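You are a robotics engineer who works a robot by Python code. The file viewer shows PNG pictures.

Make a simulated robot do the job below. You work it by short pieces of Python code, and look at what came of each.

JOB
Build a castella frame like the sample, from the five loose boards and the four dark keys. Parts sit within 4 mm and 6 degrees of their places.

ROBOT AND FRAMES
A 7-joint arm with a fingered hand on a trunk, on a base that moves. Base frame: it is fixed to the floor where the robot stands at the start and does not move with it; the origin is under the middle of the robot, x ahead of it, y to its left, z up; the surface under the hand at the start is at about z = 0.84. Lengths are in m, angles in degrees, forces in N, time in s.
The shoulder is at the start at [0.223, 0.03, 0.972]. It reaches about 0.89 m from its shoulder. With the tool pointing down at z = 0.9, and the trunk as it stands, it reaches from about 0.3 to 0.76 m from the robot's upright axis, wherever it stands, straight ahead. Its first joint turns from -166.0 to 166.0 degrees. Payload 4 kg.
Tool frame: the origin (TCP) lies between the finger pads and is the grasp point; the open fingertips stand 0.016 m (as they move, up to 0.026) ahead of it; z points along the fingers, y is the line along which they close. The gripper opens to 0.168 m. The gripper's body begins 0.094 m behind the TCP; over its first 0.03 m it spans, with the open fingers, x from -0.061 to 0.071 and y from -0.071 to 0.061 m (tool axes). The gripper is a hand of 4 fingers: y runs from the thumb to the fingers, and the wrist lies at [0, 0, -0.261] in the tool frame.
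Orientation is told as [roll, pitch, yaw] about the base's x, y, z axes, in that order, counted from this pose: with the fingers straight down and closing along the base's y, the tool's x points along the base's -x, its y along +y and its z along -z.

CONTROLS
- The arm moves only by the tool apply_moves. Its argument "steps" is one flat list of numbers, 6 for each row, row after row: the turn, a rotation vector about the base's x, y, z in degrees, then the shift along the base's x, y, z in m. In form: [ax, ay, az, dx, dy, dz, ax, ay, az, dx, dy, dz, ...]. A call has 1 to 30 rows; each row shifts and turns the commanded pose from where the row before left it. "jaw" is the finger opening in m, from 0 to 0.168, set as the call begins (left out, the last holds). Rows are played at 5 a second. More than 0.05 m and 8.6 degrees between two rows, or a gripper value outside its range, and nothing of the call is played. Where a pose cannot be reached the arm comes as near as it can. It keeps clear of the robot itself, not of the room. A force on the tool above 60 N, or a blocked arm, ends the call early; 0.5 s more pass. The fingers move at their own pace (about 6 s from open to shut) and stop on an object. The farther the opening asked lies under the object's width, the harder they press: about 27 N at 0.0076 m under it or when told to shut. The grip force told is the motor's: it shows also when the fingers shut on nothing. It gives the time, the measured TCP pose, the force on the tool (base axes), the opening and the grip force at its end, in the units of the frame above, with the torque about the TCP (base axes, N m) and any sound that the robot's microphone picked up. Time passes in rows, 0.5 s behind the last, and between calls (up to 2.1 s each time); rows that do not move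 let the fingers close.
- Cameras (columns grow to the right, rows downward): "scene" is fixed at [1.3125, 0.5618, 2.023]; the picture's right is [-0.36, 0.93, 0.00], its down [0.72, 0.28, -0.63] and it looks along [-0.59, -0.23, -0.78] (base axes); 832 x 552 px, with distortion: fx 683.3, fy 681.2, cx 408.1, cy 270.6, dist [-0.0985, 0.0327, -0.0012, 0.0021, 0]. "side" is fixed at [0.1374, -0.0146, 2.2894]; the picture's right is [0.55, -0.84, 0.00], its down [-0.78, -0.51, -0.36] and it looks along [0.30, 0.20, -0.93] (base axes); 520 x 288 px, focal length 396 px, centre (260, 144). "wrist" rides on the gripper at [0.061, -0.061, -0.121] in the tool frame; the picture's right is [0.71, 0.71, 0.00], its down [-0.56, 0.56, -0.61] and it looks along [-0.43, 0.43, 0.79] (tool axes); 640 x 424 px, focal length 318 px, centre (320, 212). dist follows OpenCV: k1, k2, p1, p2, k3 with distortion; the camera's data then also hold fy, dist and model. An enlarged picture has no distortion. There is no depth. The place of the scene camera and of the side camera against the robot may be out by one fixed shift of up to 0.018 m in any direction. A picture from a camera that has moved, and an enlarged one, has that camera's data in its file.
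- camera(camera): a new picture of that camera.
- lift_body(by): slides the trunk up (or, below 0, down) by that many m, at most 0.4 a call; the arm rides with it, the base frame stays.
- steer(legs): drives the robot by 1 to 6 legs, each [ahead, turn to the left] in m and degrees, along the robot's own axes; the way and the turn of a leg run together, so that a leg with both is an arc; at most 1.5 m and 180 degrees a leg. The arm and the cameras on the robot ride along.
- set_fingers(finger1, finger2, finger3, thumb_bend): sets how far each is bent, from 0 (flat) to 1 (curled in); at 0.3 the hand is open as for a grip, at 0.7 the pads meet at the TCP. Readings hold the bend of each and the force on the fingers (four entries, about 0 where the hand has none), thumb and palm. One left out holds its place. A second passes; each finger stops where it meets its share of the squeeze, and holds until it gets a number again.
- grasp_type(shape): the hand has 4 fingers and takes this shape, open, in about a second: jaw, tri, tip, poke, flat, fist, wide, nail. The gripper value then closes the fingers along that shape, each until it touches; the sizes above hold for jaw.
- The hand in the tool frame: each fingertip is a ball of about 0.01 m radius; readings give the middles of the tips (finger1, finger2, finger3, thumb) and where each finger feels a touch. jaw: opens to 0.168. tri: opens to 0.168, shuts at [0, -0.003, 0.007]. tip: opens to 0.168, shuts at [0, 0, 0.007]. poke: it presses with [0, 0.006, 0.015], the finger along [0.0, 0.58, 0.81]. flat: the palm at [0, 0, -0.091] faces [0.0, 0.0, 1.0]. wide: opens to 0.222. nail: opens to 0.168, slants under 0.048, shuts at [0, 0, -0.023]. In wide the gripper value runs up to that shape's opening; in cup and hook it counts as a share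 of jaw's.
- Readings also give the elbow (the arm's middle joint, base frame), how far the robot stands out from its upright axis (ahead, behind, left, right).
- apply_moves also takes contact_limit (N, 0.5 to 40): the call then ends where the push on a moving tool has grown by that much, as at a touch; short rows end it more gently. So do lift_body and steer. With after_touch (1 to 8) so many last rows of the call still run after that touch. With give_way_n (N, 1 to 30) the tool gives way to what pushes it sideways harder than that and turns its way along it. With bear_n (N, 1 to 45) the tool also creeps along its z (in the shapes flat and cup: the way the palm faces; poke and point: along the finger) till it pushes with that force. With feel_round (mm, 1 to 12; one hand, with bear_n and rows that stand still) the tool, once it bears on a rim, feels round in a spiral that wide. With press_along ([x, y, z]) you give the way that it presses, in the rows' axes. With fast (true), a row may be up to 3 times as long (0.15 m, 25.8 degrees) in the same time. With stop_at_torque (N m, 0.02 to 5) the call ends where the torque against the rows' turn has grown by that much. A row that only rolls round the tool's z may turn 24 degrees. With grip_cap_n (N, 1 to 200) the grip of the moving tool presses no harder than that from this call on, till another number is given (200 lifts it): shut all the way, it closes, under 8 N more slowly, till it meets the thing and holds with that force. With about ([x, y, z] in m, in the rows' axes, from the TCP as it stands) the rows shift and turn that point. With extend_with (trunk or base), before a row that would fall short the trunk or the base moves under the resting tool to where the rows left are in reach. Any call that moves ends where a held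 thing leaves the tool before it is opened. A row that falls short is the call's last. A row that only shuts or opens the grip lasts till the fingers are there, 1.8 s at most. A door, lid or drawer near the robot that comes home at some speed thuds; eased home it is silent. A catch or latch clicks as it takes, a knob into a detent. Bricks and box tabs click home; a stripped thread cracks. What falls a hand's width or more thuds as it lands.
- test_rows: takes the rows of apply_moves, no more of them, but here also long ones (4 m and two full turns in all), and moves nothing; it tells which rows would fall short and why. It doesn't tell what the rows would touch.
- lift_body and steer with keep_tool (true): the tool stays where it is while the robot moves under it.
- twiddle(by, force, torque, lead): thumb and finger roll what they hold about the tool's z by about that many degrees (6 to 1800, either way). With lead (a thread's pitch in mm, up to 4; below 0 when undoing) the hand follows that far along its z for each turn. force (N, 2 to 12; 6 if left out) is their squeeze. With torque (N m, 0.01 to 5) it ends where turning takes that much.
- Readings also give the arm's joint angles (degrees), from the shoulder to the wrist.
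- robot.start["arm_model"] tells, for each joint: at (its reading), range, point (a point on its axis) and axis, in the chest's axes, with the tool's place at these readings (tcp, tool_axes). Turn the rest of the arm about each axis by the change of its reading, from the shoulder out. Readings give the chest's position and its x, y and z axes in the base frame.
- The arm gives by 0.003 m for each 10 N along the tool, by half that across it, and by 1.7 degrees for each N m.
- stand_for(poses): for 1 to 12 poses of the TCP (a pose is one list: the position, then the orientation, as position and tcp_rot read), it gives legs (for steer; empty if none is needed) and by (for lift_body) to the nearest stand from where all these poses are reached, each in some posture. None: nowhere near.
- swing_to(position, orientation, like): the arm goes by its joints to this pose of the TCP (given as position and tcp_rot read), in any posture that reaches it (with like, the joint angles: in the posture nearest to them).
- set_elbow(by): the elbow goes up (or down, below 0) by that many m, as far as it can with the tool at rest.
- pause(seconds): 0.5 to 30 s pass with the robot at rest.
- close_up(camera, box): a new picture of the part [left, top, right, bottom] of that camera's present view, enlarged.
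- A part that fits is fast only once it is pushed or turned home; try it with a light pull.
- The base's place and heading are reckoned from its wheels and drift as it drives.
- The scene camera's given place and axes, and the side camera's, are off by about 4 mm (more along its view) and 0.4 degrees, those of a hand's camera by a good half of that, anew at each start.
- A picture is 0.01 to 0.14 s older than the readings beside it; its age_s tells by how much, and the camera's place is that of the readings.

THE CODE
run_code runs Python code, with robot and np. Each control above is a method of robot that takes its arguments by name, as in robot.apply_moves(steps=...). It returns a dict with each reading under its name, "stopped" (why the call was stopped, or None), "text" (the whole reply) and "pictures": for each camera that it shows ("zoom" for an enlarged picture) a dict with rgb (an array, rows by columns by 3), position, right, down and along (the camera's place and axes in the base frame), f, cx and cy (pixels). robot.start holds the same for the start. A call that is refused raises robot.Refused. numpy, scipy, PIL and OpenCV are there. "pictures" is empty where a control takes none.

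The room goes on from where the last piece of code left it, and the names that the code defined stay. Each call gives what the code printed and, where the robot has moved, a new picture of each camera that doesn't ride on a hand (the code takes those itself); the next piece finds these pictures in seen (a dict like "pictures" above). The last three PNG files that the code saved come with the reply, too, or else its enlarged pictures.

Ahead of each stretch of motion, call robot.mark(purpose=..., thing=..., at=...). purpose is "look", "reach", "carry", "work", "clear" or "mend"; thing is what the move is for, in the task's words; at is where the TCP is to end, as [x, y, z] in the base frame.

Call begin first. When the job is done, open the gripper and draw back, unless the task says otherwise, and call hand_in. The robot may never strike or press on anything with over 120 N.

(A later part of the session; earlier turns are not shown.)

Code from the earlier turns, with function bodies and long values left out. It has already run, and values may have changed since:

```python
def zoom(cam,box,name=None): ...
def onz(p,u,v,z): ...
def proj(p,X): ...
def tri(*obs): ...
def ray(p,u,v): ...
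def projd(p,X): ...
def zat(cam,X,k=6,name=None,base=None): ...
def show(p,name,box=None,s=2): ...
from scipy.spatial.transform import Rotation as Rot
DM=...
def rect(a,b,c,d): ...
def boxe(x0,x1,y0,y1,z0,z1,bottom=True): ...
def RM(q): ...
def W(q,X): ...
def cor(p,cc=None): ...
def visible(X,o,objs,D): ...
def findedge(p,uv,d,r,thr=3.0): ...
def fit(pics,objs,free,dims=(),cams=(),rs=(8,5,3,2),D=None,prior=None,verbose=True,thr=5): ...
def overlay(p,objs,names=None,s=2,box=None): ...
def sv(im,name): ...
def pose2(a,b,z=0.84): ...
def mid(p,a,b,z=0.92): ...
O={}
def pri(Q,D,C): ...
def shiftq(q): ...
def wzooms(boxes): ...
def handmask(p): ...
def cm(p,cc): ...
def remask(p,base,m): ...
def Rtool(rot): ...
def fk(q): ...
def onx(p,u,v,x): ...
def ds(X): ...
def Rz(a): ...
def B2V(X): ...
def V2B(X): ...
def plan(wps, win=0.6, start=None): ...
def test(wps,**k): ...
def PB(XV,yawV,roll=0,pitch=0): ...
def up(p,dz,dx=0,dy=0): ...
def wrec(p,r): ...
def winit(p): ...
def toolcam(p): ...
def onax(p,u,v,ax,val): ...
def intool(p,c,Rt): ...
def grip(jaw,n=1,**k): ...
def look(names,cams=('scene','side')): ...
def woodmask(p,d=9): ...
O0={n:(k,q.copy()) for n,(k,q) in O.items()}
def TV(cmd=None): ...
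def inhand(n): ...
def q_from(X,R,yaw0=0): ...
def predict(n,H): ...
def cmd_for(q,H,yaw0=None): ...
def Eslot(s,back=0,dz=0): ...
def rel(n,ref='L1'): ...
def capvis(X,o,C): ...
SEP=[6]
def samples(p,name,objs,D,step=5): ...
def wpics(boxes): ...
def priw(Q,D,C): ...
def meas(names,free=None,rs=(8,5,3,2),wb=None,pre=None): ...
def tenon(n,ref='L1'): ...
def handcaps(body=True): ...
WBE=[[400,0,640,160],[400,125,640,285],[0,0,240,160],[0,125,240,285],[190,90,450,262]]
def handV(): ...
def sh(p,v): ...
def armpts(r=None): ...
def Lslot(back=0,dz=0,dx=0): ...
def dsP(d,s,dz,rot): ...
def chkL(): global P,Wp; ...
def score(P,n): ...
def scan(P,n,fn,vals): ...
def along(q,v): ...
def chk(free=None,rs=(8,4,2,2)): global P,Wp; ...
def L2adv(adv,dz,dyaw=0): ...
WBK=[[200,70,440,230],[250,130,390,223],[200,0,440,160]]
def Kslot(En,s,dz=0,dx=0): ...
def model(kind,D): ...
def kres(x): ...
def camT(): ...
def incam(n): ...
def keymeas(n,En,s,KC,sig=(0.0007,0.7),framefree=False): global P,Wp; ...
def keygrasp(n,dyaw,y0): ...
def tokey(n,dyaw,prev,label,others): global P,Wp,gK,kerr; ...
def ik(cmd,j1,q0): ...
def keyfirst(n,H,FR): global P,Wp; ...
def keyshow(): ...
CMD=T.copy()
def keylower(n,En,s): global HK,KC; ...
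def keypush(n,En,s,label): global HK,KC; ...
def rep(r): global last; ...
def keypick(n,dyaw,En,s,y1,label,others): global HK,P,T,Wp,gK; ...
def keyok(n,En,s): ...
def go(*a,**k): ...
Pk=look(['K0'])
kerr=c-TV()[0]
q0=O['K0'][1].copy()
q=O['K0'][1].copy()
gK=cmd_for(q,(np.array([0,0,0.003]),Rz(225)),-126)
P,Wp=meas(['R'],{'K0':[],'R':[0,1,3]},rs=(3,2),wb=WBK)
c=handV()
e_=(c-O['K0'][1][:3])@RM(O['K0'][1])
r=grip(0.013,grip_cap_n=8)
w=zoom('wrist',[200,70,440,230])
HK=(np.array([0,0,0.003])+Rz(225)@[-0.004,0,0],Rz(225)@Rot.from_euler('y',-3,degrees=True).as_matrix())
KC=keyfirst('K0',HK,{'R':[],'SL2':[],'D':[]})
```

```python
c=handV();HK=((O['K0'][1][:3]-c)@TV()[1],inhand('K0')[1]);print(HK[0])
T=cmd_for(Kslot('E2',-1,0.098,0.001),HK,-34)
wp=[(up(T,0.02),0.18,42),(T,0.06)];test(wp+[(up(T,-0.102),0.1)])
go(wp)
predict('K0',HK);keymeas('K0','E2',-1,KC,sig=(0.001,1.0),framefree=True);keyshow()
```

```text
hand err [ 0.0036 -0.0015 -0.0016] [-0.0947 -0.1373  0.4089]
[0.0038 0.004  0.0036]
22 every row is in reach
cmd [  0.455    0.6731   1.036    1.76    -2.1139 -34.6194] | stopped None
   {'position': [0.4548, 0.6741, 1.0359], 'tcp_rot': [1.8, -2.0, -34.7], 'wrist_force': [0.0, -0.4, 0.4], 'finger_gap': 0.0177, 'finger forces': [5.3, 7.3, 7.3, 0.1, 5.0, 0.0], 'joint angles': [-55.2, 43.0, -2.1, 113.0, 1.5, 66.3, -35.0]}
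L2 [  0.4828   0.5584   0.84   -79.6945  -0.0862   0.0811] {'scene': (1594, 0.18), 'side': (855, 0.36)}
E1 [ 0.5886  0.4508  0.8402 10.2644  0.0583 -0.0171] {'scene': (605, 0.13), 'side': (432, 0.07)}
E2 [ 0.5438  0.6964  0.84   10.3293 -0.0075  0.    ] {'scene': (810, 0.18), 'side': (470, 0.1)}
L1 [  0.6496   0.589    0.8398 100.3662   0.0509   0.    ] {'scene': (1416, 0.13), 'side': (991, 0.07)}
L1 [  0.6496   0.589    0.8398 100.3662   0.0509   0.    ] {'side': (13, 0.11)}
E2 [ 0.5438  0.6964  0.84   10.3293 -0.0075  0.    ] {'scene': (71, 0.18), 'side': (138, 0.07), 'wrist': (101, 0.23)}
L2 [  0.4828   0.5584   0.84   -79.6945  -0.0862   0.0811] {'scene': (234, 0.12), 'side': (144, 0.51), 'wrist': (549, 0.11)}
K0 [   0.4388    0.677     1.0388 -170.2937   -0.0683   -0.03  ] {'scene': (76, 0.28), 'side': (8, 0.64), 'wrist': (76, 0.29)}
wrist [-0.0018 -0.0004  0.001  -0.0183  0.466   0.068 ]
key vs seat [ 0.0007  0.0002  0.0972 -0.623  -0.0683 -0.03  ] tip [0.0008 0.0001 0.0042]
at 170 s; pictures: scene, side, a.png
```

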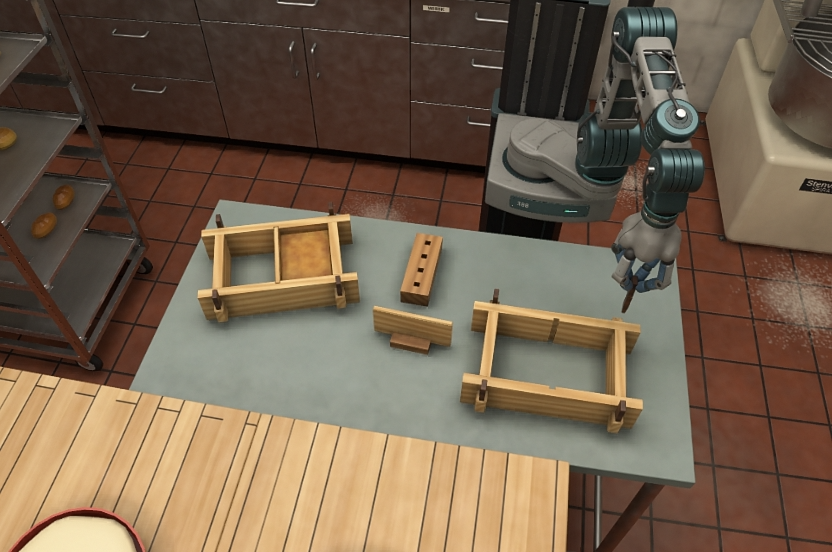

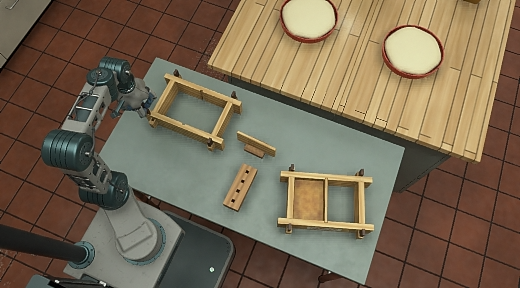

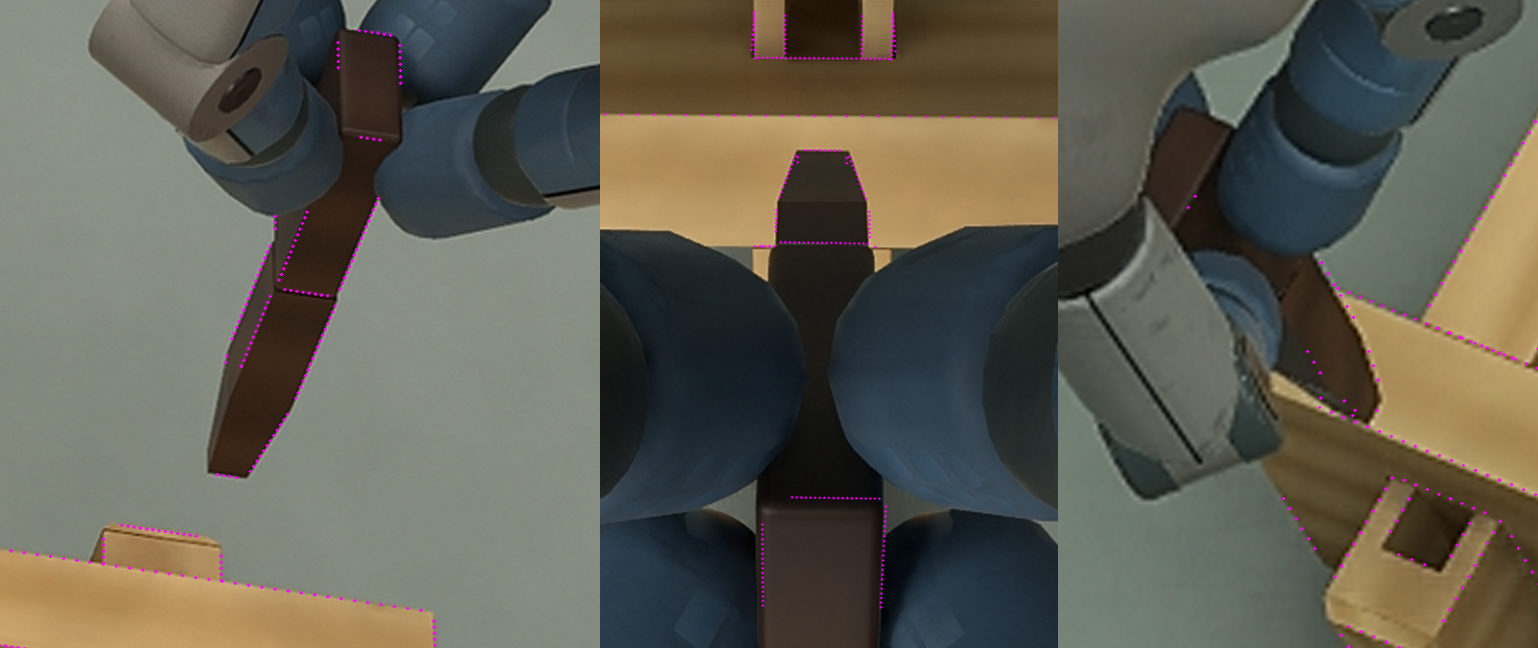

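```python
keylower('K0','E2',-1)
if keyok('K0','E2',-1): keypush('K0','E2',-1,'fourth key')
```

```text
cmd [  0.455    0.6733   0.9918   1.7319  -2.183  -33.9953] | stopped None
   {'position': [0.4555, 0.6732, 0.9925], 'tcp_rot': [1.9, -2.1, -34.3], 'wrist_force': [-1.1, 0.3, 0.4], 'finger_gap': 0.0179, 'finger forces': [5.9, 7.6, 8.0, 0.1, 5.0, 0.1], 'joint angles': [-57.4, 46.2, 1.8, 117.7, 1.0, 57.7, -36.0]}
L1 [  0.6496   0.589    0.8398 100.3662   0.0509   0.    ] {'side': (10, 0.02)}
E2 [ 0.5438  0.6964  0.84   10.3293 -0.0075  0.    ] {'scene': (110, 0.17), 'side': (93, 0.15), 'wrist': (155, 0.24)}
L2 [  0.4828   0.5584   0.84   -79.6945  -0.0862   0.0811] {'scene': (309, 0.13), 'side': (151, 0.44), 'wrist': (346, 0.14)}
K0 [   0.4385    0.6769    0.9949 -169.7957   -0.1477    0.5472] {'scene': (65, 0.29), 'side': (4, 0.24), 'wrist': (76, 0.33)}
wrist [-0.0017 -0.0006  0.0008 -0.0583  0.3602  0.1838]
key vs seat [ 0.001   0.0003  0.0533 -0.1249 -0.1477  0.5472] tip [ 0.0001  0.     -0.0397]
every row is in reach
cmd [  0.4554   0.6742   0.9383   1.1     -2.2    -33.7   ] | stopped stopped in row 17: the force on the tool changed by as much as was asked; the commanded pose now lies on the row's line, as far along as the tool got
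   {'position': [0.4554, 0.6742, 0.9383], 'tcp_rot': [1.1, -2.2, -33.7], 'wrist_force': [-0.6, 1.2, 0.4], 'finger_gap': 0.017, 'finger forces': [5.7, 8.0, 8.3, 0.0, 5.2, 0.0], 'joint angles': [-57.2, 45.3, 8.0, 122.2, 1.6, 47.5, -36.1], 'stopped in row 17': "the force on the tool changed by as much as was asked; the commanded pose now lies on the row's line, as far along as the tool got"}
L1 [  0.6496   0.589    0.8398 100.3662   0.0509   0.    ] {}
E2 [ 0.5438  0.6964  0.84   10.3293 -0.0075  0.    ] {'scene': (153, 0.11), 'side': (40, 0.22), 'wrist': (82, 0.2)}
L2 [  0.4828   0.5584   0.84   -79.6945  -0.0862   0.0811] {'scene': (347, 0.22), 'side': (149, 0.42), 'wrist': (178, 0.12)}
K0 [   0.4389    0.6776    0.9404 -169.4332    0.9578    0.8025] {'scene': (16, 0.27), 'wrist': (42, 0.27)}
wrist [-0.0015 -0.0011  0.0006 -0.2287  0.2192 -0.0935]
key vs seat [ 0.0005 -0.0003 -0.0012  0.2375  0.9578  0.8025] tip [-0.0008  0.0012 -0.0942]
at 176 s; pictures: scene, side, a.png
```

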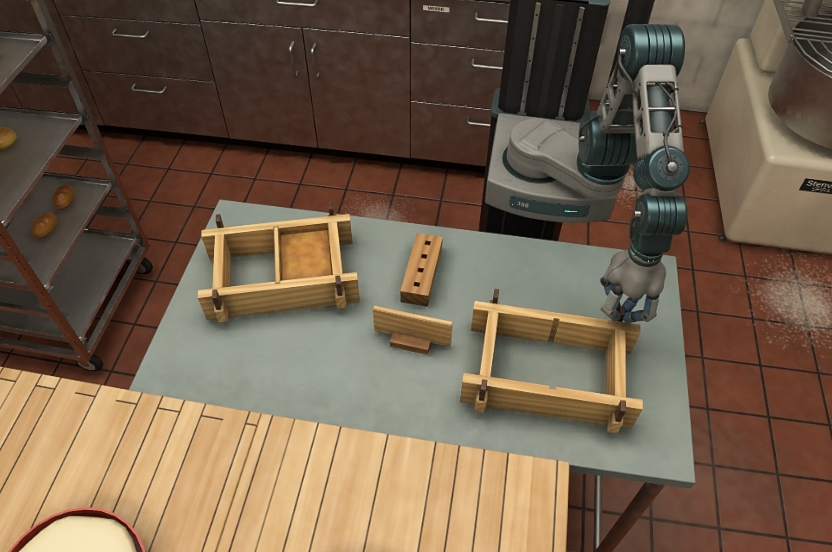

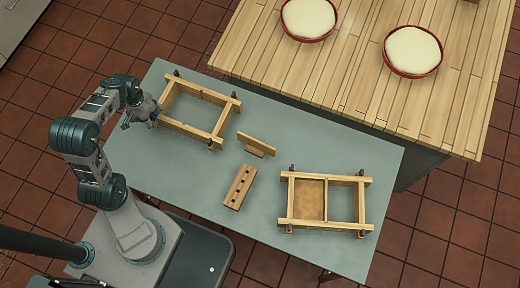

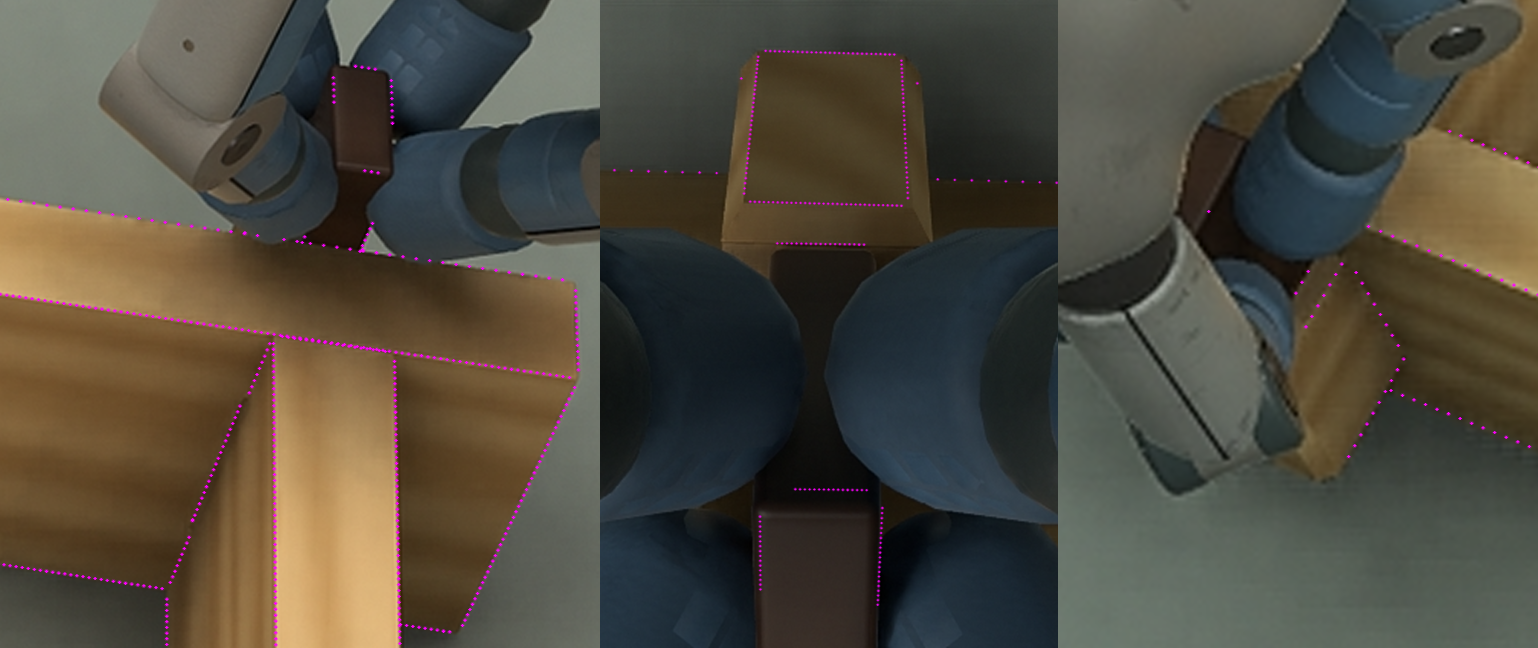

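```python
robot.mark(purpose='clear',thing='fourth key',at=up(CMD,0.04)[:3].tolist())
grip(0.04)
meas(['D'],{'D':[0,1,3,4]},rs=(5,3,2))
gD=PB(W(O['D'][1],[0,0,0.070]),O['D'][1][3]-135);gD[:3]-=[0.0025,-0.001,-0.0005];gD[5]-=0.3
robot.mark(purpose='reach',thing='divider board',at=gD[:3].tolist())
wp=[(up(CMD,0.05),0.08),(up(gD,0.075),0.18,42),(up(gD,0.036),0.06)];test(wp)
go(wp)
chk({'L2':[0,1,3,4],'E1':[0,1,3],'E2':[0,1,3],'L1':[0,1,3,4]},rs=(5,3,2))
WBD=[[150,70,330,190],[310,70,490,190],[200,70,440,230],[200,0,440,160]]
P,Wp=meas(['D'],{'D':[0,1,3,4],'R':[],'L2':[],'E1':[]},rs=(5,3,2),wb=WBD+[[400,0,640,160]])
c=handV();kerr=c-TV()[0];print('hand in D',(c-O['D'][1][:3])@RM(O['D'][1]))
sv(overlay(Wp[0],O,s=1.5),'a.png')
```

```text
cmd [  0.4554   0.6742   0.9383   1.1     -2.2    -33.7   ] | stopped None
   {'position': [0.4555, 0.6743, 0.9379], 'tcp_rot': [1.1, -2.2, -33.7], 'wrist_force': [-0.3, 0.2, -0.1], 'mean force': [0.03, -0.33, 0.46], 'finger_gap': 0.0392, 'finger forces': [0.0, 0.0, 0.1, 0.1, 0.1, 0.0], 'joint angles': [-57.2, 45.4, 8.1, 122.2, 1.6, 47.4, -36.1]}
D [ 0.5846  0.2911  0.8456 96.5541 -0.436   0.    ] {'scene': (360, 0.05), 'side': (37, 0.65)}
21 every row is in reach
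cmd [  0.6023   0.2887   0.9524   0.       0.     -38.9061] | stopped None
   {'position': [0.6028, 0.288, 0.952], 'tcp_rot': [0.2, 0.1, -38.9], 'wrist_force': [-0.9, 0.7, 0.0], 'finger_gap': 0.0389, 'finger forces': [0.0, 0.0, 0.0, 0.0, 0.1, 0.1], 'joint angles': [-12.2, 48.9, 24.5, 95.7, -0.6, 59.9, -77.6]}
L2 [  0.4829   0.5584   0.84   -79.7174  -0.0781   0.0811] {'scene': (1603, 0.13), 'side': (125, 0.17)}
E1 [ 0.5886  0.4508  0.8402 10.2543  0.0583 -0.0171] {'scene': (603, 0.11), 'side': (58, 0.13)}
E2 [ 0.5441  0.6965  0.84   10.3219 -0.0075  0.    ] {'scene': (794, 0.18), 'side': (231, 0.08)}
L1 [  0.6496   0.5889   0.8398 100.3432   0.0501   0.    ] {'scene': (1418, 0.13), 'side': (557, 0.07)}
L2 in L1 [ -0.0001   0.1695   0.0001 179.9394  -0.0281   0.0812]
E1 tip in L2 [ 0.1247 -0.0352  0.0403] 89.97167069689617 in L1 [ -0.125    0.0848   0.0003 -90.089 ]
E2 tip in L2 [-0.125  -0.0351  0.0397] 90.03934336614653 in L1 [  0.1247   0.0845   0.0001 -90.0213]
D [ 0.5841  0.291   0.8456 96.5524 -0.0147  0.    ] {'scene': (166, 0.18), 'side': (21, 0.33), 'wrist': (316, 0.18)}
R [0.4155 0.2504 0.8398 8.6641 0.     0.    ] {'scene': (14, 0.44), 'side': (10, 0.08)}
L2 [  0.4829   0.5584   0.84   -79.7174  -0.0781   0.0811] {'scene': (56, 0.24), 'side': (46, 0.13), 'wrist': (112, 0.32)}
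E1 [ 0.5886  0.4508  0.8402 10.2543  0.0583 -0.0171] {'scene': (11, 0.34), 'side': (4, 0.19), 'wrist': (63, 0.3)}
wrist [-0.0034  0.0006  0.0036 -0.2234  0.682   0.2127]
hand err [ 0.0033 -0.0013 -0.0021] [ 0.6744 -0.1512  0.3025]
hand in D [-0.0003 -0.0008  0.1044]
at 182 s; pictures: scene, side, a.png
```

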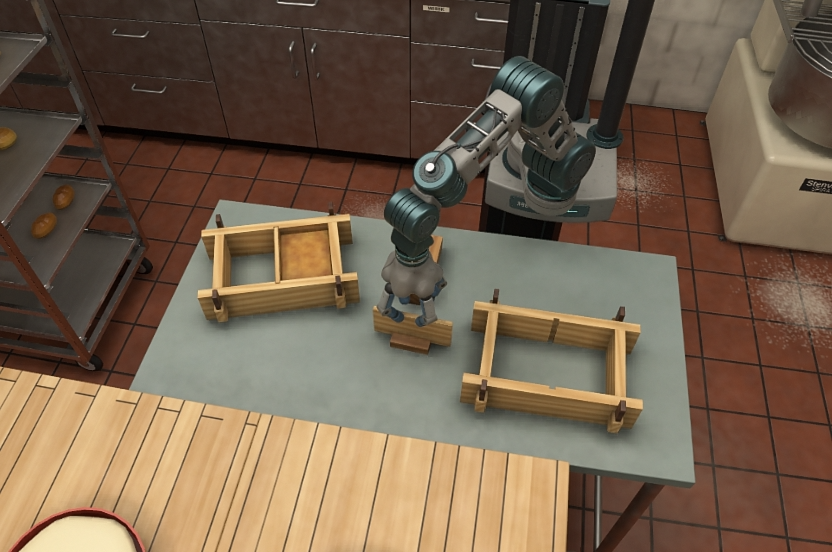

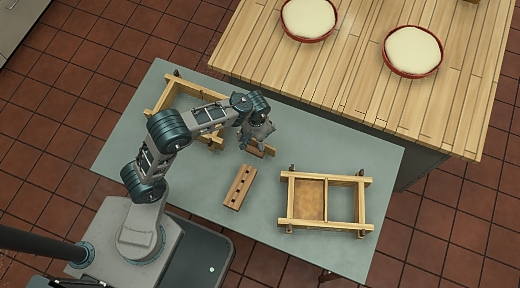

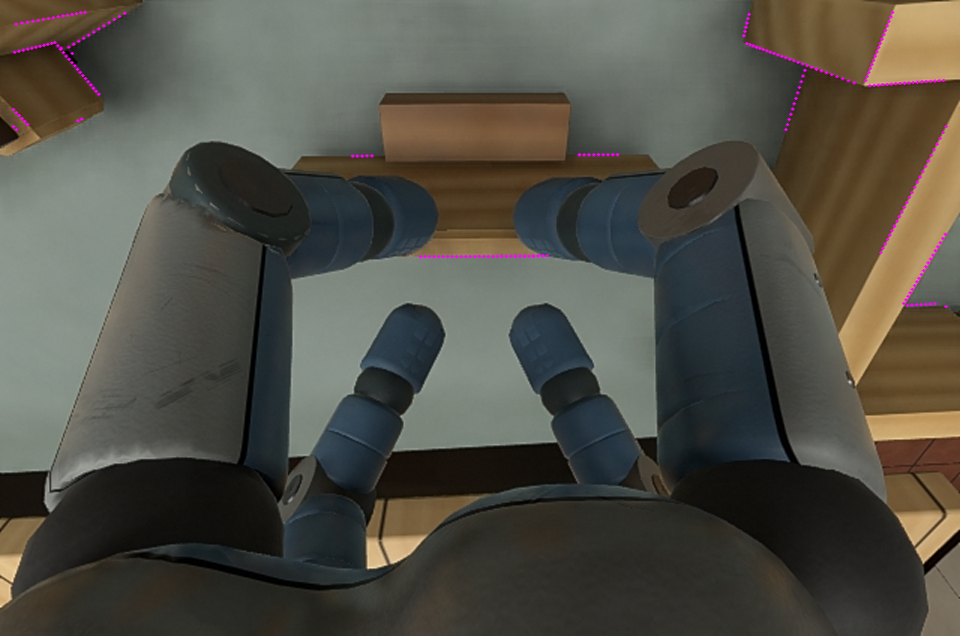

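```python
gD[:3]+=[-0.0006,0.0002,0.0005]
go([(gD,0.045)])
r=grip(0.012,grip_cap_n=14);print(r['fingertips'])
assert min(np.array(last['finger forces'])[[0,1,2,4]])>4
P,Wp=meas(['D'],{'D':[0,1,3,4,5],'L2':[],'E1':[]},rs=(5,3,2),wb=WBD+[[400,0,640,160]])
c=handV();HD=((O['D'][1][:3]-c)@TV()[1],inhand('D')[1]);print(HD)
def Dslot(dz=0):
    a=O['L1'][1].copy();b=O['L2'][1].copy()
    A=W(a,[0,0.004,0.04]);B=W(b,[0,0.004,0.04]);return pose2(B,A,DM['zt']+dz)
T=cmd_for(Dslot(0.089),HD,-124)
assert np.abs(T[3:5]).max()<2.5
robot.mark(purpose='carry',thing='divider board',at=cmd_for(Dslot(),HD,-124)[:3].tolist())
wp=[(up(CMD,0.03),0.05),(up(CMD,0.125),0.12),(up(T,0.04),0.16,42),(T,0.06)];test(wp+[(up(T,-0.09),0.1)])
go(wp)
def dmeas(rs=(10,6,3,2)):
    global P,Wp
    predict('D',HD)
    P,Wp=meas(['D','L1','L2'],{'D':[0,1,2,3,4,5],'L1':[0,1,3],'L2':[0,1,3],'E1':[]},rs=rs,wb=WBE)
    S=Dslot();q=O['D'][1];print('D vs seat',q_from((q[:3]-S[:3])@RM(S),RM(S).T@RM(q)))
dmeas()
sv(overlay(Wp[0],O,s=1.5),'a.png');sv(overlay(P[0],O,s=1.3),'b.png')
```

```text
cmd [  0.6017   0.2889   0.9169   0.       0.     -38.9061] | stopped None
   {'position': [0.6023, 0.287, 0.9168], 'tcp_rot': [0.2, 0.1, -38.9], 'wrist_force': [-0.6, -0.2, -0.2], 'finger_gap': 0.0389, 'finger forces': [0.1, 0.0, 0.1, 0.0, 0.0, 0.1], 'joint angles': [-12.4, 49.2, 27.8, 98.2, -0.5, 54.1, -77.8]}
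cmd [  0.6017   0.2889   0.9169   0.       0.     -38.9061] | stopped None
   {'position': [0.6022, 0.2869, 0.9167], 'tcp_rot': [0.2, 0.1, -38.9], 'wrist_force': [-0.5, 0.1, 0.2], 'mean force': [-0.1, 0.09, 0.02], 'finger_gap': 0.0191, 'finger forces': [11.2, 11.4, 12.2, 0.1, 12.5, 0.0], 'joint angles': [-12.4, 49.2, 27.8, 98.2, -0.5, 54.1, -77.8]}
[[0.0158, -0.0002, 0.0062], [0.0005, 0.0165, 0.0069], [-0.017, -0.0001, 0.0054], [0.0001, -0.016, 0.0045]]
D [ 0.5839  0.2904  0.8456 96.3689  0.3408  0.6515] {'scene': (192, 0.13), 'side': (17, 0.22), 'wrist': (200, 0.3)}
L2 [  0.4829   0.5584   0.84   -79.7174  -0.0781   0.0811] {'scene': (56, 0.25), 'side': (39, 0.2), 'wrist': (108, 0.2)}
E1 [ 0.5886  0.4508  0.8402 10.2543  0.0583 -0.0171] {'scene': (11, 0.37), 'wrist': (40, 0.22)}
wrist [-0.0049 -0.0013  0.0056 -0.3316  1.1144  0.755 ]
hand err [ 0.0033 -0.0015 -0.0047] [ 1.3564 -0.1856  0.1398]
(array([-0.0001, -0.0005, -0.0663]), array([[-0.7085, -0.7057, -0.0039],
       [ 0.7056, -0.7085,  0.0122],
       [-0.0114,  0.0059,  0.9999]]))
29 every row is in reach
cmd [   0.5874    0.5701    0.9953    0.7012    0.2211 -124.8589] | stopped None
   {'position': [0.5867, 0.569, 0.9947], 'tcp_rot': [1.1, 0.0, -125.0], 'wrist_force': [0.2, 0.0, -0.1], 'finger_gap': 0.0184, 'finger forces': [11.3, 11.4, 11.8, 0.1, 11.9, 0.1], 'joint angles': [-43.0, 47.8, 19.6, 93.9, 1.6, 65.8, 38.3]}
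D [ 0.5683  0.5728  0.9262 10.7397 -0.0139  0.0706] {'scene': (268, 0.27), 'side': (100, 0.18), 'wrist': (177, 0.16)}
L1 [  0.6496   0.589    0.8398 100.3521   0.0501   0.    ] {'scene': (783, 0.1), 'side': (406, 0.05), 'wrist': (242, 0.09)}
L2 [  0.4828   0.5583   0.84   -79.7019  -0.0781   0.0811] {'scene': (792, 0.2), 'side': (523, 0.31), 'wrist': (292, 0.09)}
E1 [ 0.5886  0.4508  0.8402 10.2543  0.0583 -0.0171] {'scene': (355, 0.1), 'side': (269, 0.1), 'wrist': (32, 0.16)}
wrist [ 0.0016 -0.0016  0.0014 -0.4252  0.1767 -0.1423]
D vs seat [ 0.0019 -0.0012  0.0864  0.3121 -0.0139  0.0706]
at 190 s; pictures: scene, side, a.png, b.png
```

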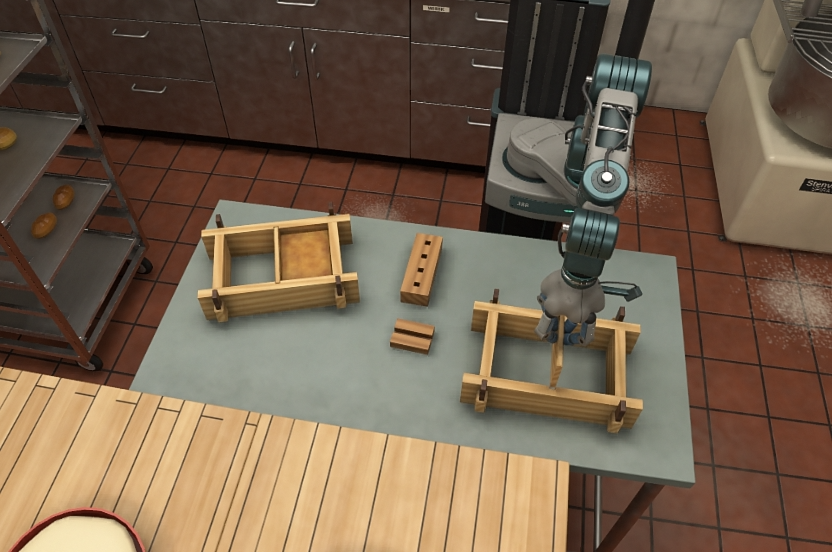

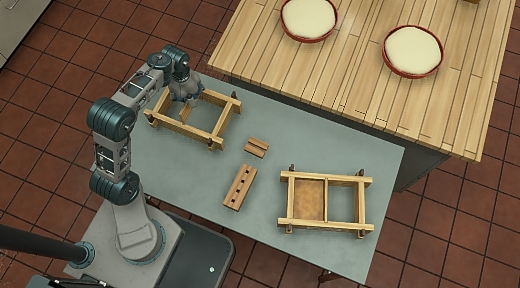

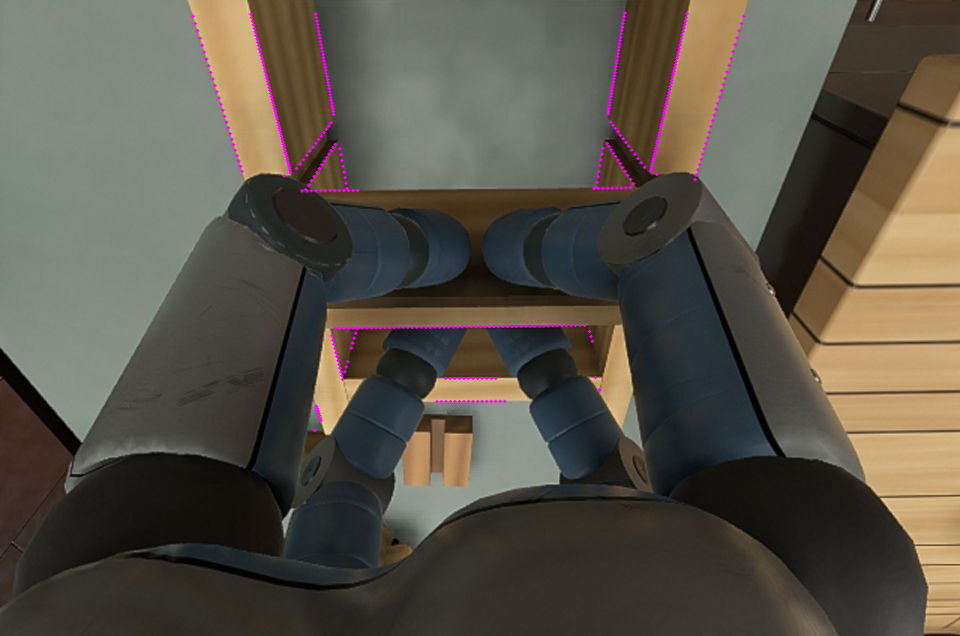

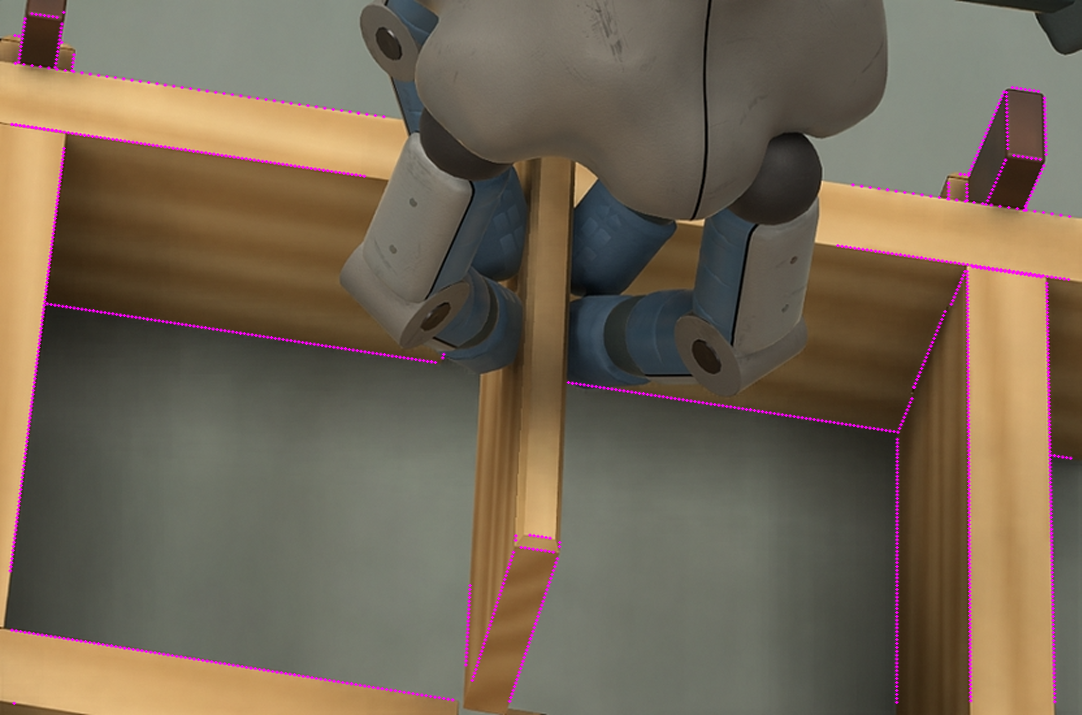

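```python
SEP[0]=2
HD=inhand('D');dmeas((2,2,1.5))
HD=inhand('D')
go([(cmd_for(Dslot(0.0802),HD),0.012,3)],win=0.4)
dmeas((3,2,1.5))
sv(overlay(P[0],O,s=2.2,box=(250,250,550,550)),'a.png');sv(overlay(P[1],O,s=2),'b.png')
p=zat('scene',W(O['L1'][1],[0,0,0.09]));show(p,'c.png',(300,150,540,380),3)
```

```text
D [ 0.5684  0.5728  0.9262 10.7311  0.0114  0.0707] {'scene': (592, 0.25), 'side': (186, 0.14), 'wrist': (176, 0.15)}
L1 [  0.6496   0.589    0.8398 100.3461   0.0501   0.    ] {'scene': (800, 0.12), 'side': (406, 0.05), 'wrist': (243, 0.09)}
L2 [  0.4828   0.5583   0.84   -79.6981  -0.0781   0.0811] {'scene': (792, 0.19), 'side': (522, 0.29), 'wrist': (291, 0.09)}
E1 [ 0.5886  0.4508  0.8402 10.2543  0.0583 -0.0171] {'scene': (375, 0.1), 'side': (270, 0.1), 'wrist': (33, 0.17)}
wrist [ 0.0016 -0.0015  0.0014 -0.409   0.1742 -0.1415]
D vs seat [ 0.0019 -0.0012  0.0864  0.3076  0.0114  0.0707]
cmd [   0.5852    0.571     0.9892    0.759     0.2635 -125.1663] | stopped None
   {'position': [0.5858, 0.5694, 0.9882], 'tcp_rot': [1.1, 0.0, -125.0], 'wrist_force': [0.0, -0.3, -0.1], 'finger_gap': 0.018, 'finger forces': [12.3, 12.3, 12.0, 0.0, 11.8, 0.0], 'joint angles': [-43.3, 48.1, 19.7, 95.0, 1.5, 64.6, 38.4]}
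D [ 0.5665  0.5738  0.92   10.6606  0.2333 -0.1473] {'scene': (589, 0.26), 'side': (182, 0.12), 'wrist': (192, 0.19)}
L1 [  0.6496   0.5889   0.8398 100.3453   0.0501   0.    ] {'scene': (810, 0.12), 'side': (403, 0.05), 'wrist': (252, 0.09)}
L2 [  0.4828   0.5583   0.84   -79.6969  -0.0781   0.0811] {'scene': (749, 0.19), 'side': (519, 0.28), 'wrist': (288, 0.08)}
E1 [ 0.5886  0.4508  0.8402 10.2543  0.0583 -0.0171] {'scene': (371, 0.11), 'side': (274, 0.09), 'wrist': (31, 0.14)}
wrist [ 0.0014 -0.0015  0.0014 -0.4108  0.3151 -0.4209]
D vs seat [ 0.0003  0.0002  0.0802  0.2355  0.2333 -0.1473]
at 191 s; pictures: scene, side, a.png, b.png, c.png
```

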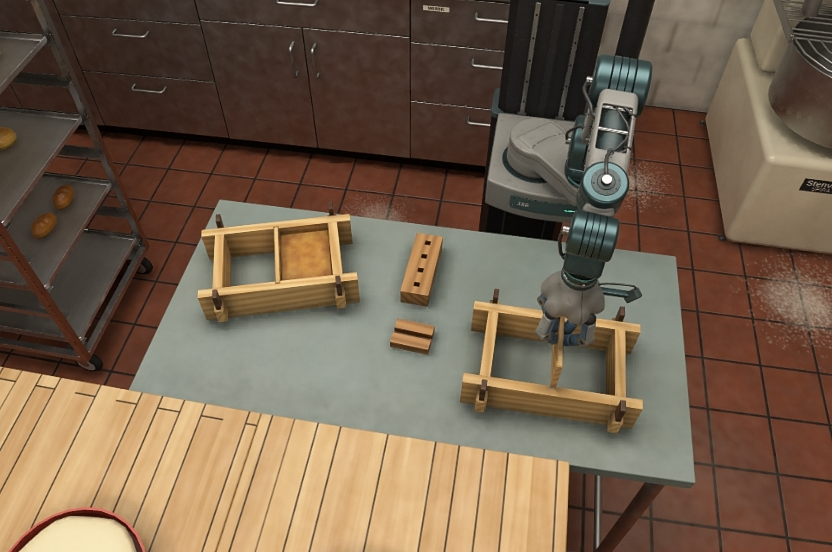

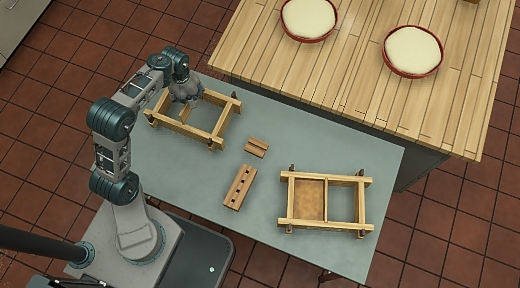

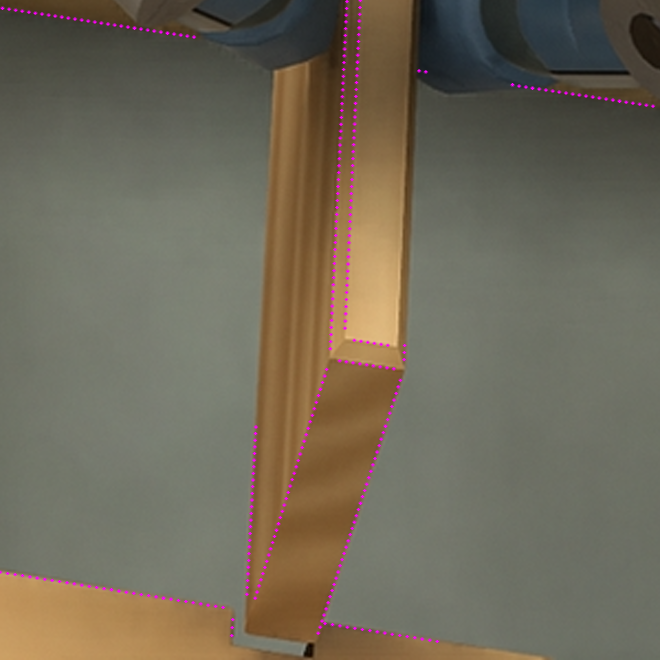

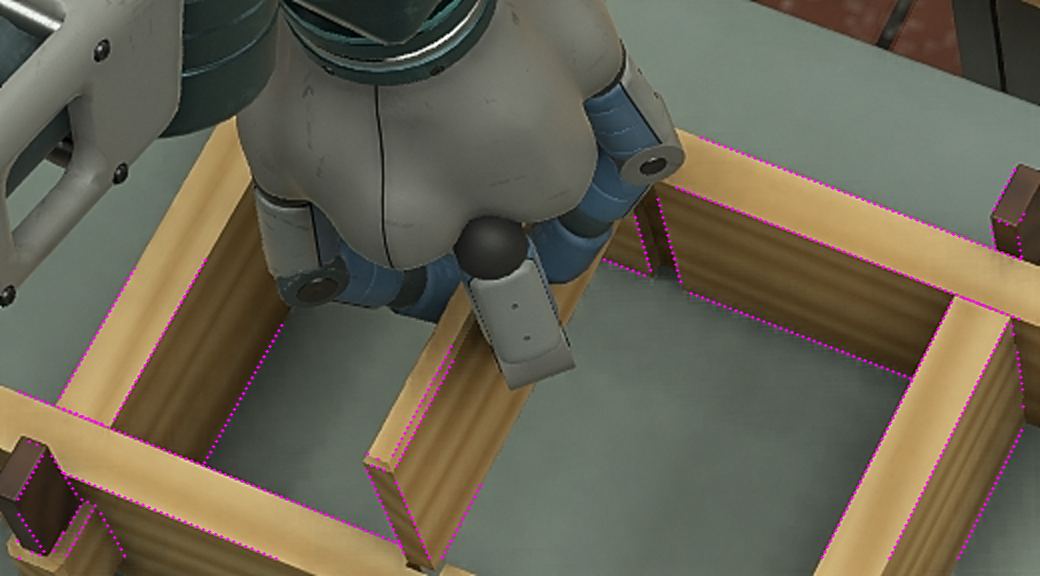

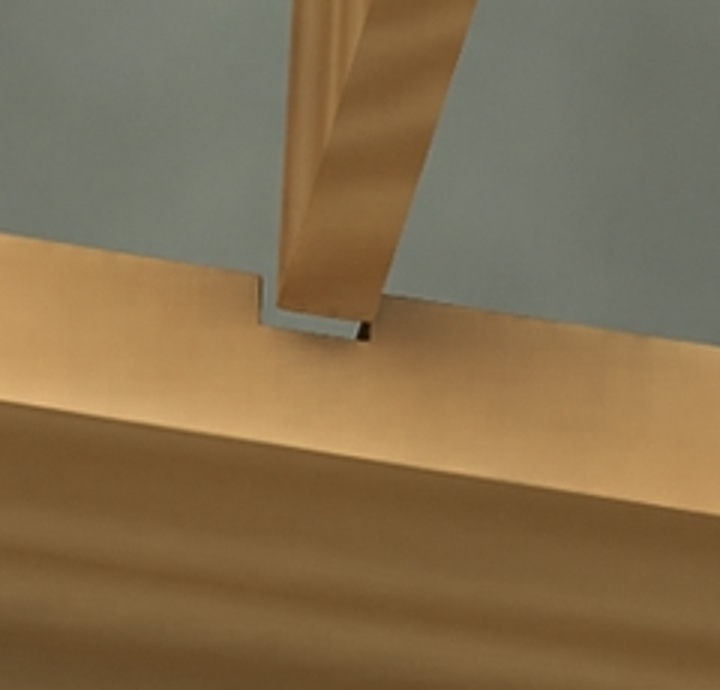

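```python
HD=inhand('D')
robot.mark(purpose='work',thing='divider board down its grooves',at=cmd_for(Dslot(),HD)[:3].tolist())
go([(cmd_for(Dslot(0.076),HD),0.008),(cmd_for(Dslot(0.003),HD),0.024),(cmd_for(Dslot(-0.0015),HD),0.01)],win=0.4,hold=2,contact_limit=7)
dmeas((10,6,3,1.5))
sv(overlay(P[0],O,s=1.5),'a.png')
```

```text
cmd [   0.5851    0.5711    0.9074    0.8229   -0.0049 -125.4019] | stopped None
   {'position': [0.5851, 0.5715, 0.9079], 'tcp_rot': [0.9, 0.0, -125.5], 'wrist_force': [0.5, -1.5, 2.4], 'mean force': [-0.22, -0.24, 2.51], 'finger_gap': 0.0186, 'finger forces': [12.7, 12.6, 13.2, 0.0, 12.6, 0.1], 'joint angles': [-44.1, 49.1, 27.2, 101.2, 1.1, 50.8, 39.2]}
D [ 0.5658  0.5728  0.8396 10.2974 -0.8723  0.1202] {'scene': (365, 0.13), 'side': (104, 0.09), 'wrist': (156, 0.15)}
L1 [  0.6496   0.589    0.8398 100.3546   0.0501   0.    ] {'scene': (1028, 0.08), 'side': (339, 0.05), 'wrist': (156, 0.1)}
L2 [  0.4826   0.5584   0.84   -79.6576  -0.0781   0.0811] {'scene': (380, 0.27), 'side': (588, 0.11), 'wrist': (142, 0.16)}
E1 [ 0.5886  0.4508  0.8402 10.2543  0.0583 -0.0171] {'scene': (419, 0.14), 'side': (316, 0.09)}
wrist [ 0.001  -0.0002  0.0003  0.0149  0.2781 -0.1545]
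D vs seat [-0.0004 -0.0007 -0.0003 -0.1057 -0.8723  0.1202]
at 197 s; pictures: scene, side, a.png
```

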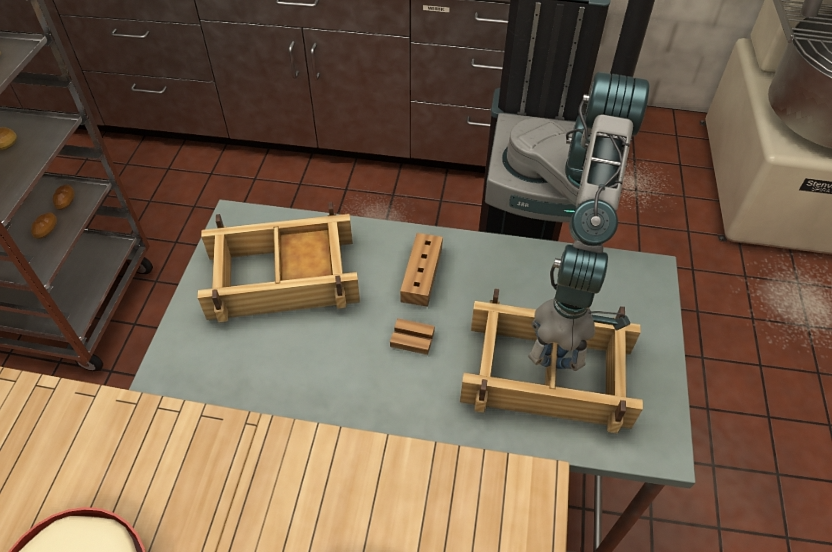

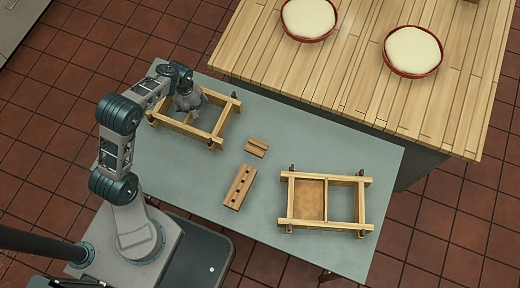

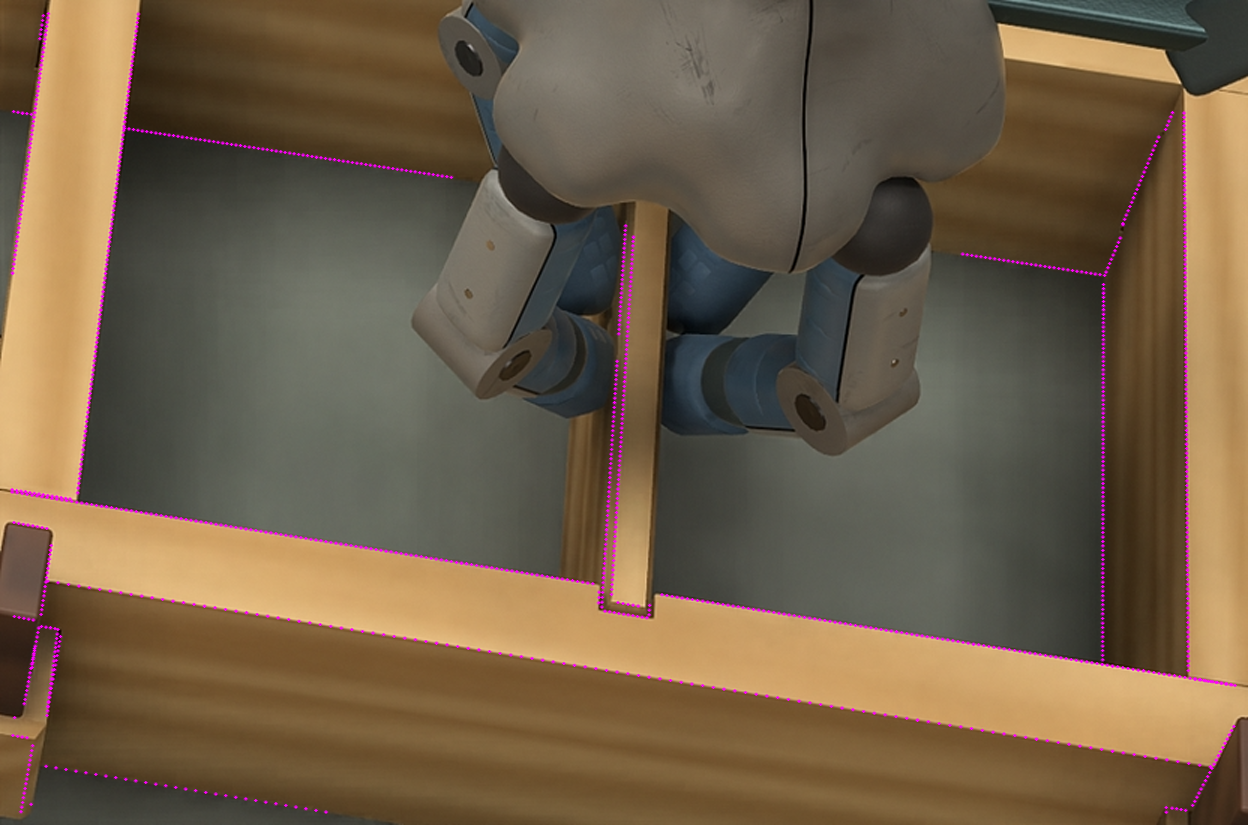

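```python
T=np.array([0.47,0.55,1.12,0,0,CMD[5]])
robot.mark(purpose='clear',thing='finished frame',at=T[:3].tolist())
grip(0.04)
go([(up(CMD,0.07),0.09),(T,0.12)],jaw=0.12)
SEP[0]=4
chk({'L2':[0,1,3,4],'E1':[0,1,2,3,4],'E2':[0,1,2,3,4],'L1':[0,1,3,4]},rs=(5,3,2))
SEP[0]=2
meas(['D'],{'D':[0,1,2,3,4]},rs=(4,2,1.5));S=Dslot();q=O['D'][1];print('D vs seat',q_from((q[:3]-S[:3])@RM(S),RM(S).T@RM(q)))
for n,En,s in [('K3','E1',1),('K2','E1',-1),('K1','E2',1),('K0','E2',-1)]:
    Pk=look([n]);C=handcaps()
    for p_ in Pk: p_['caps']=C
    q0=O[n][1].copy();fit(Pk,O,{n:[0,1,2,3,4,5]},rs=(4,2,2),prior=lambda Q,D,Cc:(Q[n]-q0)/[.001,.001,.003,2,1.5,1.5])
    S=Kslot(En,s);q=O[n][1];print('  vs seat',q_from((q[:3]-S[:3])@RM(S),RM(S).T@RM(q)))
meas(['SL1','R'],{'SL1':[0,1,3],'R':[0,1,3]},rs=(4,2));print(O['SL1'][1]-O0['SL1'][1],O['R'][1]-O0['R'][1])
f1=zat('scene',W(O['D'][1],[0,0,0.04]),k=3.2);show(f1,'a.png',None,1.5)
f2=zat('side',W(O['D'][1],[0,0,0.04]),k=3);show(f2,'b.png',None,2)
f3=zat('scene',(O['SL1'][1][:3]+O['SL2'][1][:3])/2+[0,0,0.04],k=3.5);show(f3,'c.png',None,1.2)
```

```text
cmd [   0.5851    0.5711    0.9074    0.8229   -0.0049 -125.4019] | stopped None
   {'position': [0.5852, 0.5704, 0.9071], 'tcp_rot': [0.9, 0.0, -125.5], 'wrist_force': [-0.6, 0.9, 0.1], 'mean force': [0.01, -0.29, 1.35], 'finger_gap': 0.0403, 'finger forces': [0.0, 0.1, 0.1, 0.0, 0.0, 0.0], 'joint angles': [-44.1, 49.1, 27.3, 101.2, 1.0, 50.7, 39.2]}
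cmd [   0.47      0.55      1.12      0.        0.     -125.4019] | stopped None
   {'position': [0.4699, 0.5487, 1.1196], 'tcp_rot': [0.6, 0.0, -125.4], 'wrist_force': [-0.5, -0.1, -0.3], 'finger_gap': 0.1216, 'finger forces': [0.1, 0.0, 0.0, 0.1, 0.0, 0.0], 'joint angles': [-47.3, 56.0, -7.1, 101.3, 2.5, 85.2, 33.9]}
L2 [  0.4827   0.5583   0.84   -79.7379  -0.1077   0.0811] {'scene': (1474, 0.16), 'side': (655, 0.29)}
E1 [ 0.5887  0.4507  0.8403 10.2706 -0.0281 -0.0171] {'scene': (626, 0.13), 'side': (431, 0.1)}
E2 [ 0.5438  0.6966  0.8395 10.3201 -0.0032  0.    ] {'scene': (784, 0.17), 'side': (79, 0.24)}
L1 [  0.6496   0.589    0.8398 100.3406   0.0401   0.    ] {'scene': (1417, 0.13), 'side': (763, 0.06)}
L2 in L1 [ -0.0002   0.1697   0.0001 179.9216  -0.0676   0.0812]
E1 tip in L2 [ 0.1248 -0.035   0.0404] 90.00856913311515 in L1 [ -0.1251   0.0848   0.0005 -90.07  ]
E2 tip in L2 [-0.1251 -0.0353  0.0392] 90.058012932609 in L1 [  0.1248   0.0848  -0.0004 -90.0205]
D [ 0.5661  0.5735  0.8401 10.3322 -0.0115  0.1202] {'scene': (196, 0.13), 'side': (98, 0.07)}
D vs seat [-0.0002 -0.0001  0.0003 -0.0936 -0.0115  0.1202]
K3 [ 0.6926  0.47    0.9412  9.6378 -0.5641 -1.0258] {'scene': (48, 0.29), 'side': (22, 0.27)}
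  vs seat [-0.0003  0.0005 -0.0004 -0.6328 -0.5641 -1.0258]
K2 [   0.4845    0.4324    0.9411 -169.8751    0.4866   -0.1339] {'scene': (36, 0.26), 'side': (23, 0.46)}
  vs seat [-0.0006 -0.0006 -0.0005 -0.1457  0.4866 -0.1339]
K1 [ 0.6477  0.7151  0.9413  9.1263 -0.3512 -1.2782] {'scene': (76, 0.43), 'side': (22, 0.33)}
  vs seat [-0.0006 -0.0004 -0.0003 -1.1938 -0.3512 -1.2782]
K0 [   0.4391    0.6777    0.9406 -170.598     0.7359    0.8307] {'scene': (58, 0.14), 'side': (18, 0.31)}
  vs seat [ 0.0003 -0.0002 -0.001  -0.9181  0.7359  0.8307]
SL1 [  0.6072   0.003    0.8398 119.1188   0.       0.    ] {'scene': (773, 0.09), 'side': (420, 0.11)}
R [0.4155 0.2504 0.8398 8.6476 0.     0.    ] {'scene': (392, 0.13), 'side': (216, 0.14)}
[-0.     -0.0001  0.     -0.0112  0.      0.    ] [-0.0021  0.004   0.     -3.6823  0.      0.    ]
at 201 s; pictures: scene, side, a.png, b.png, c.png
```

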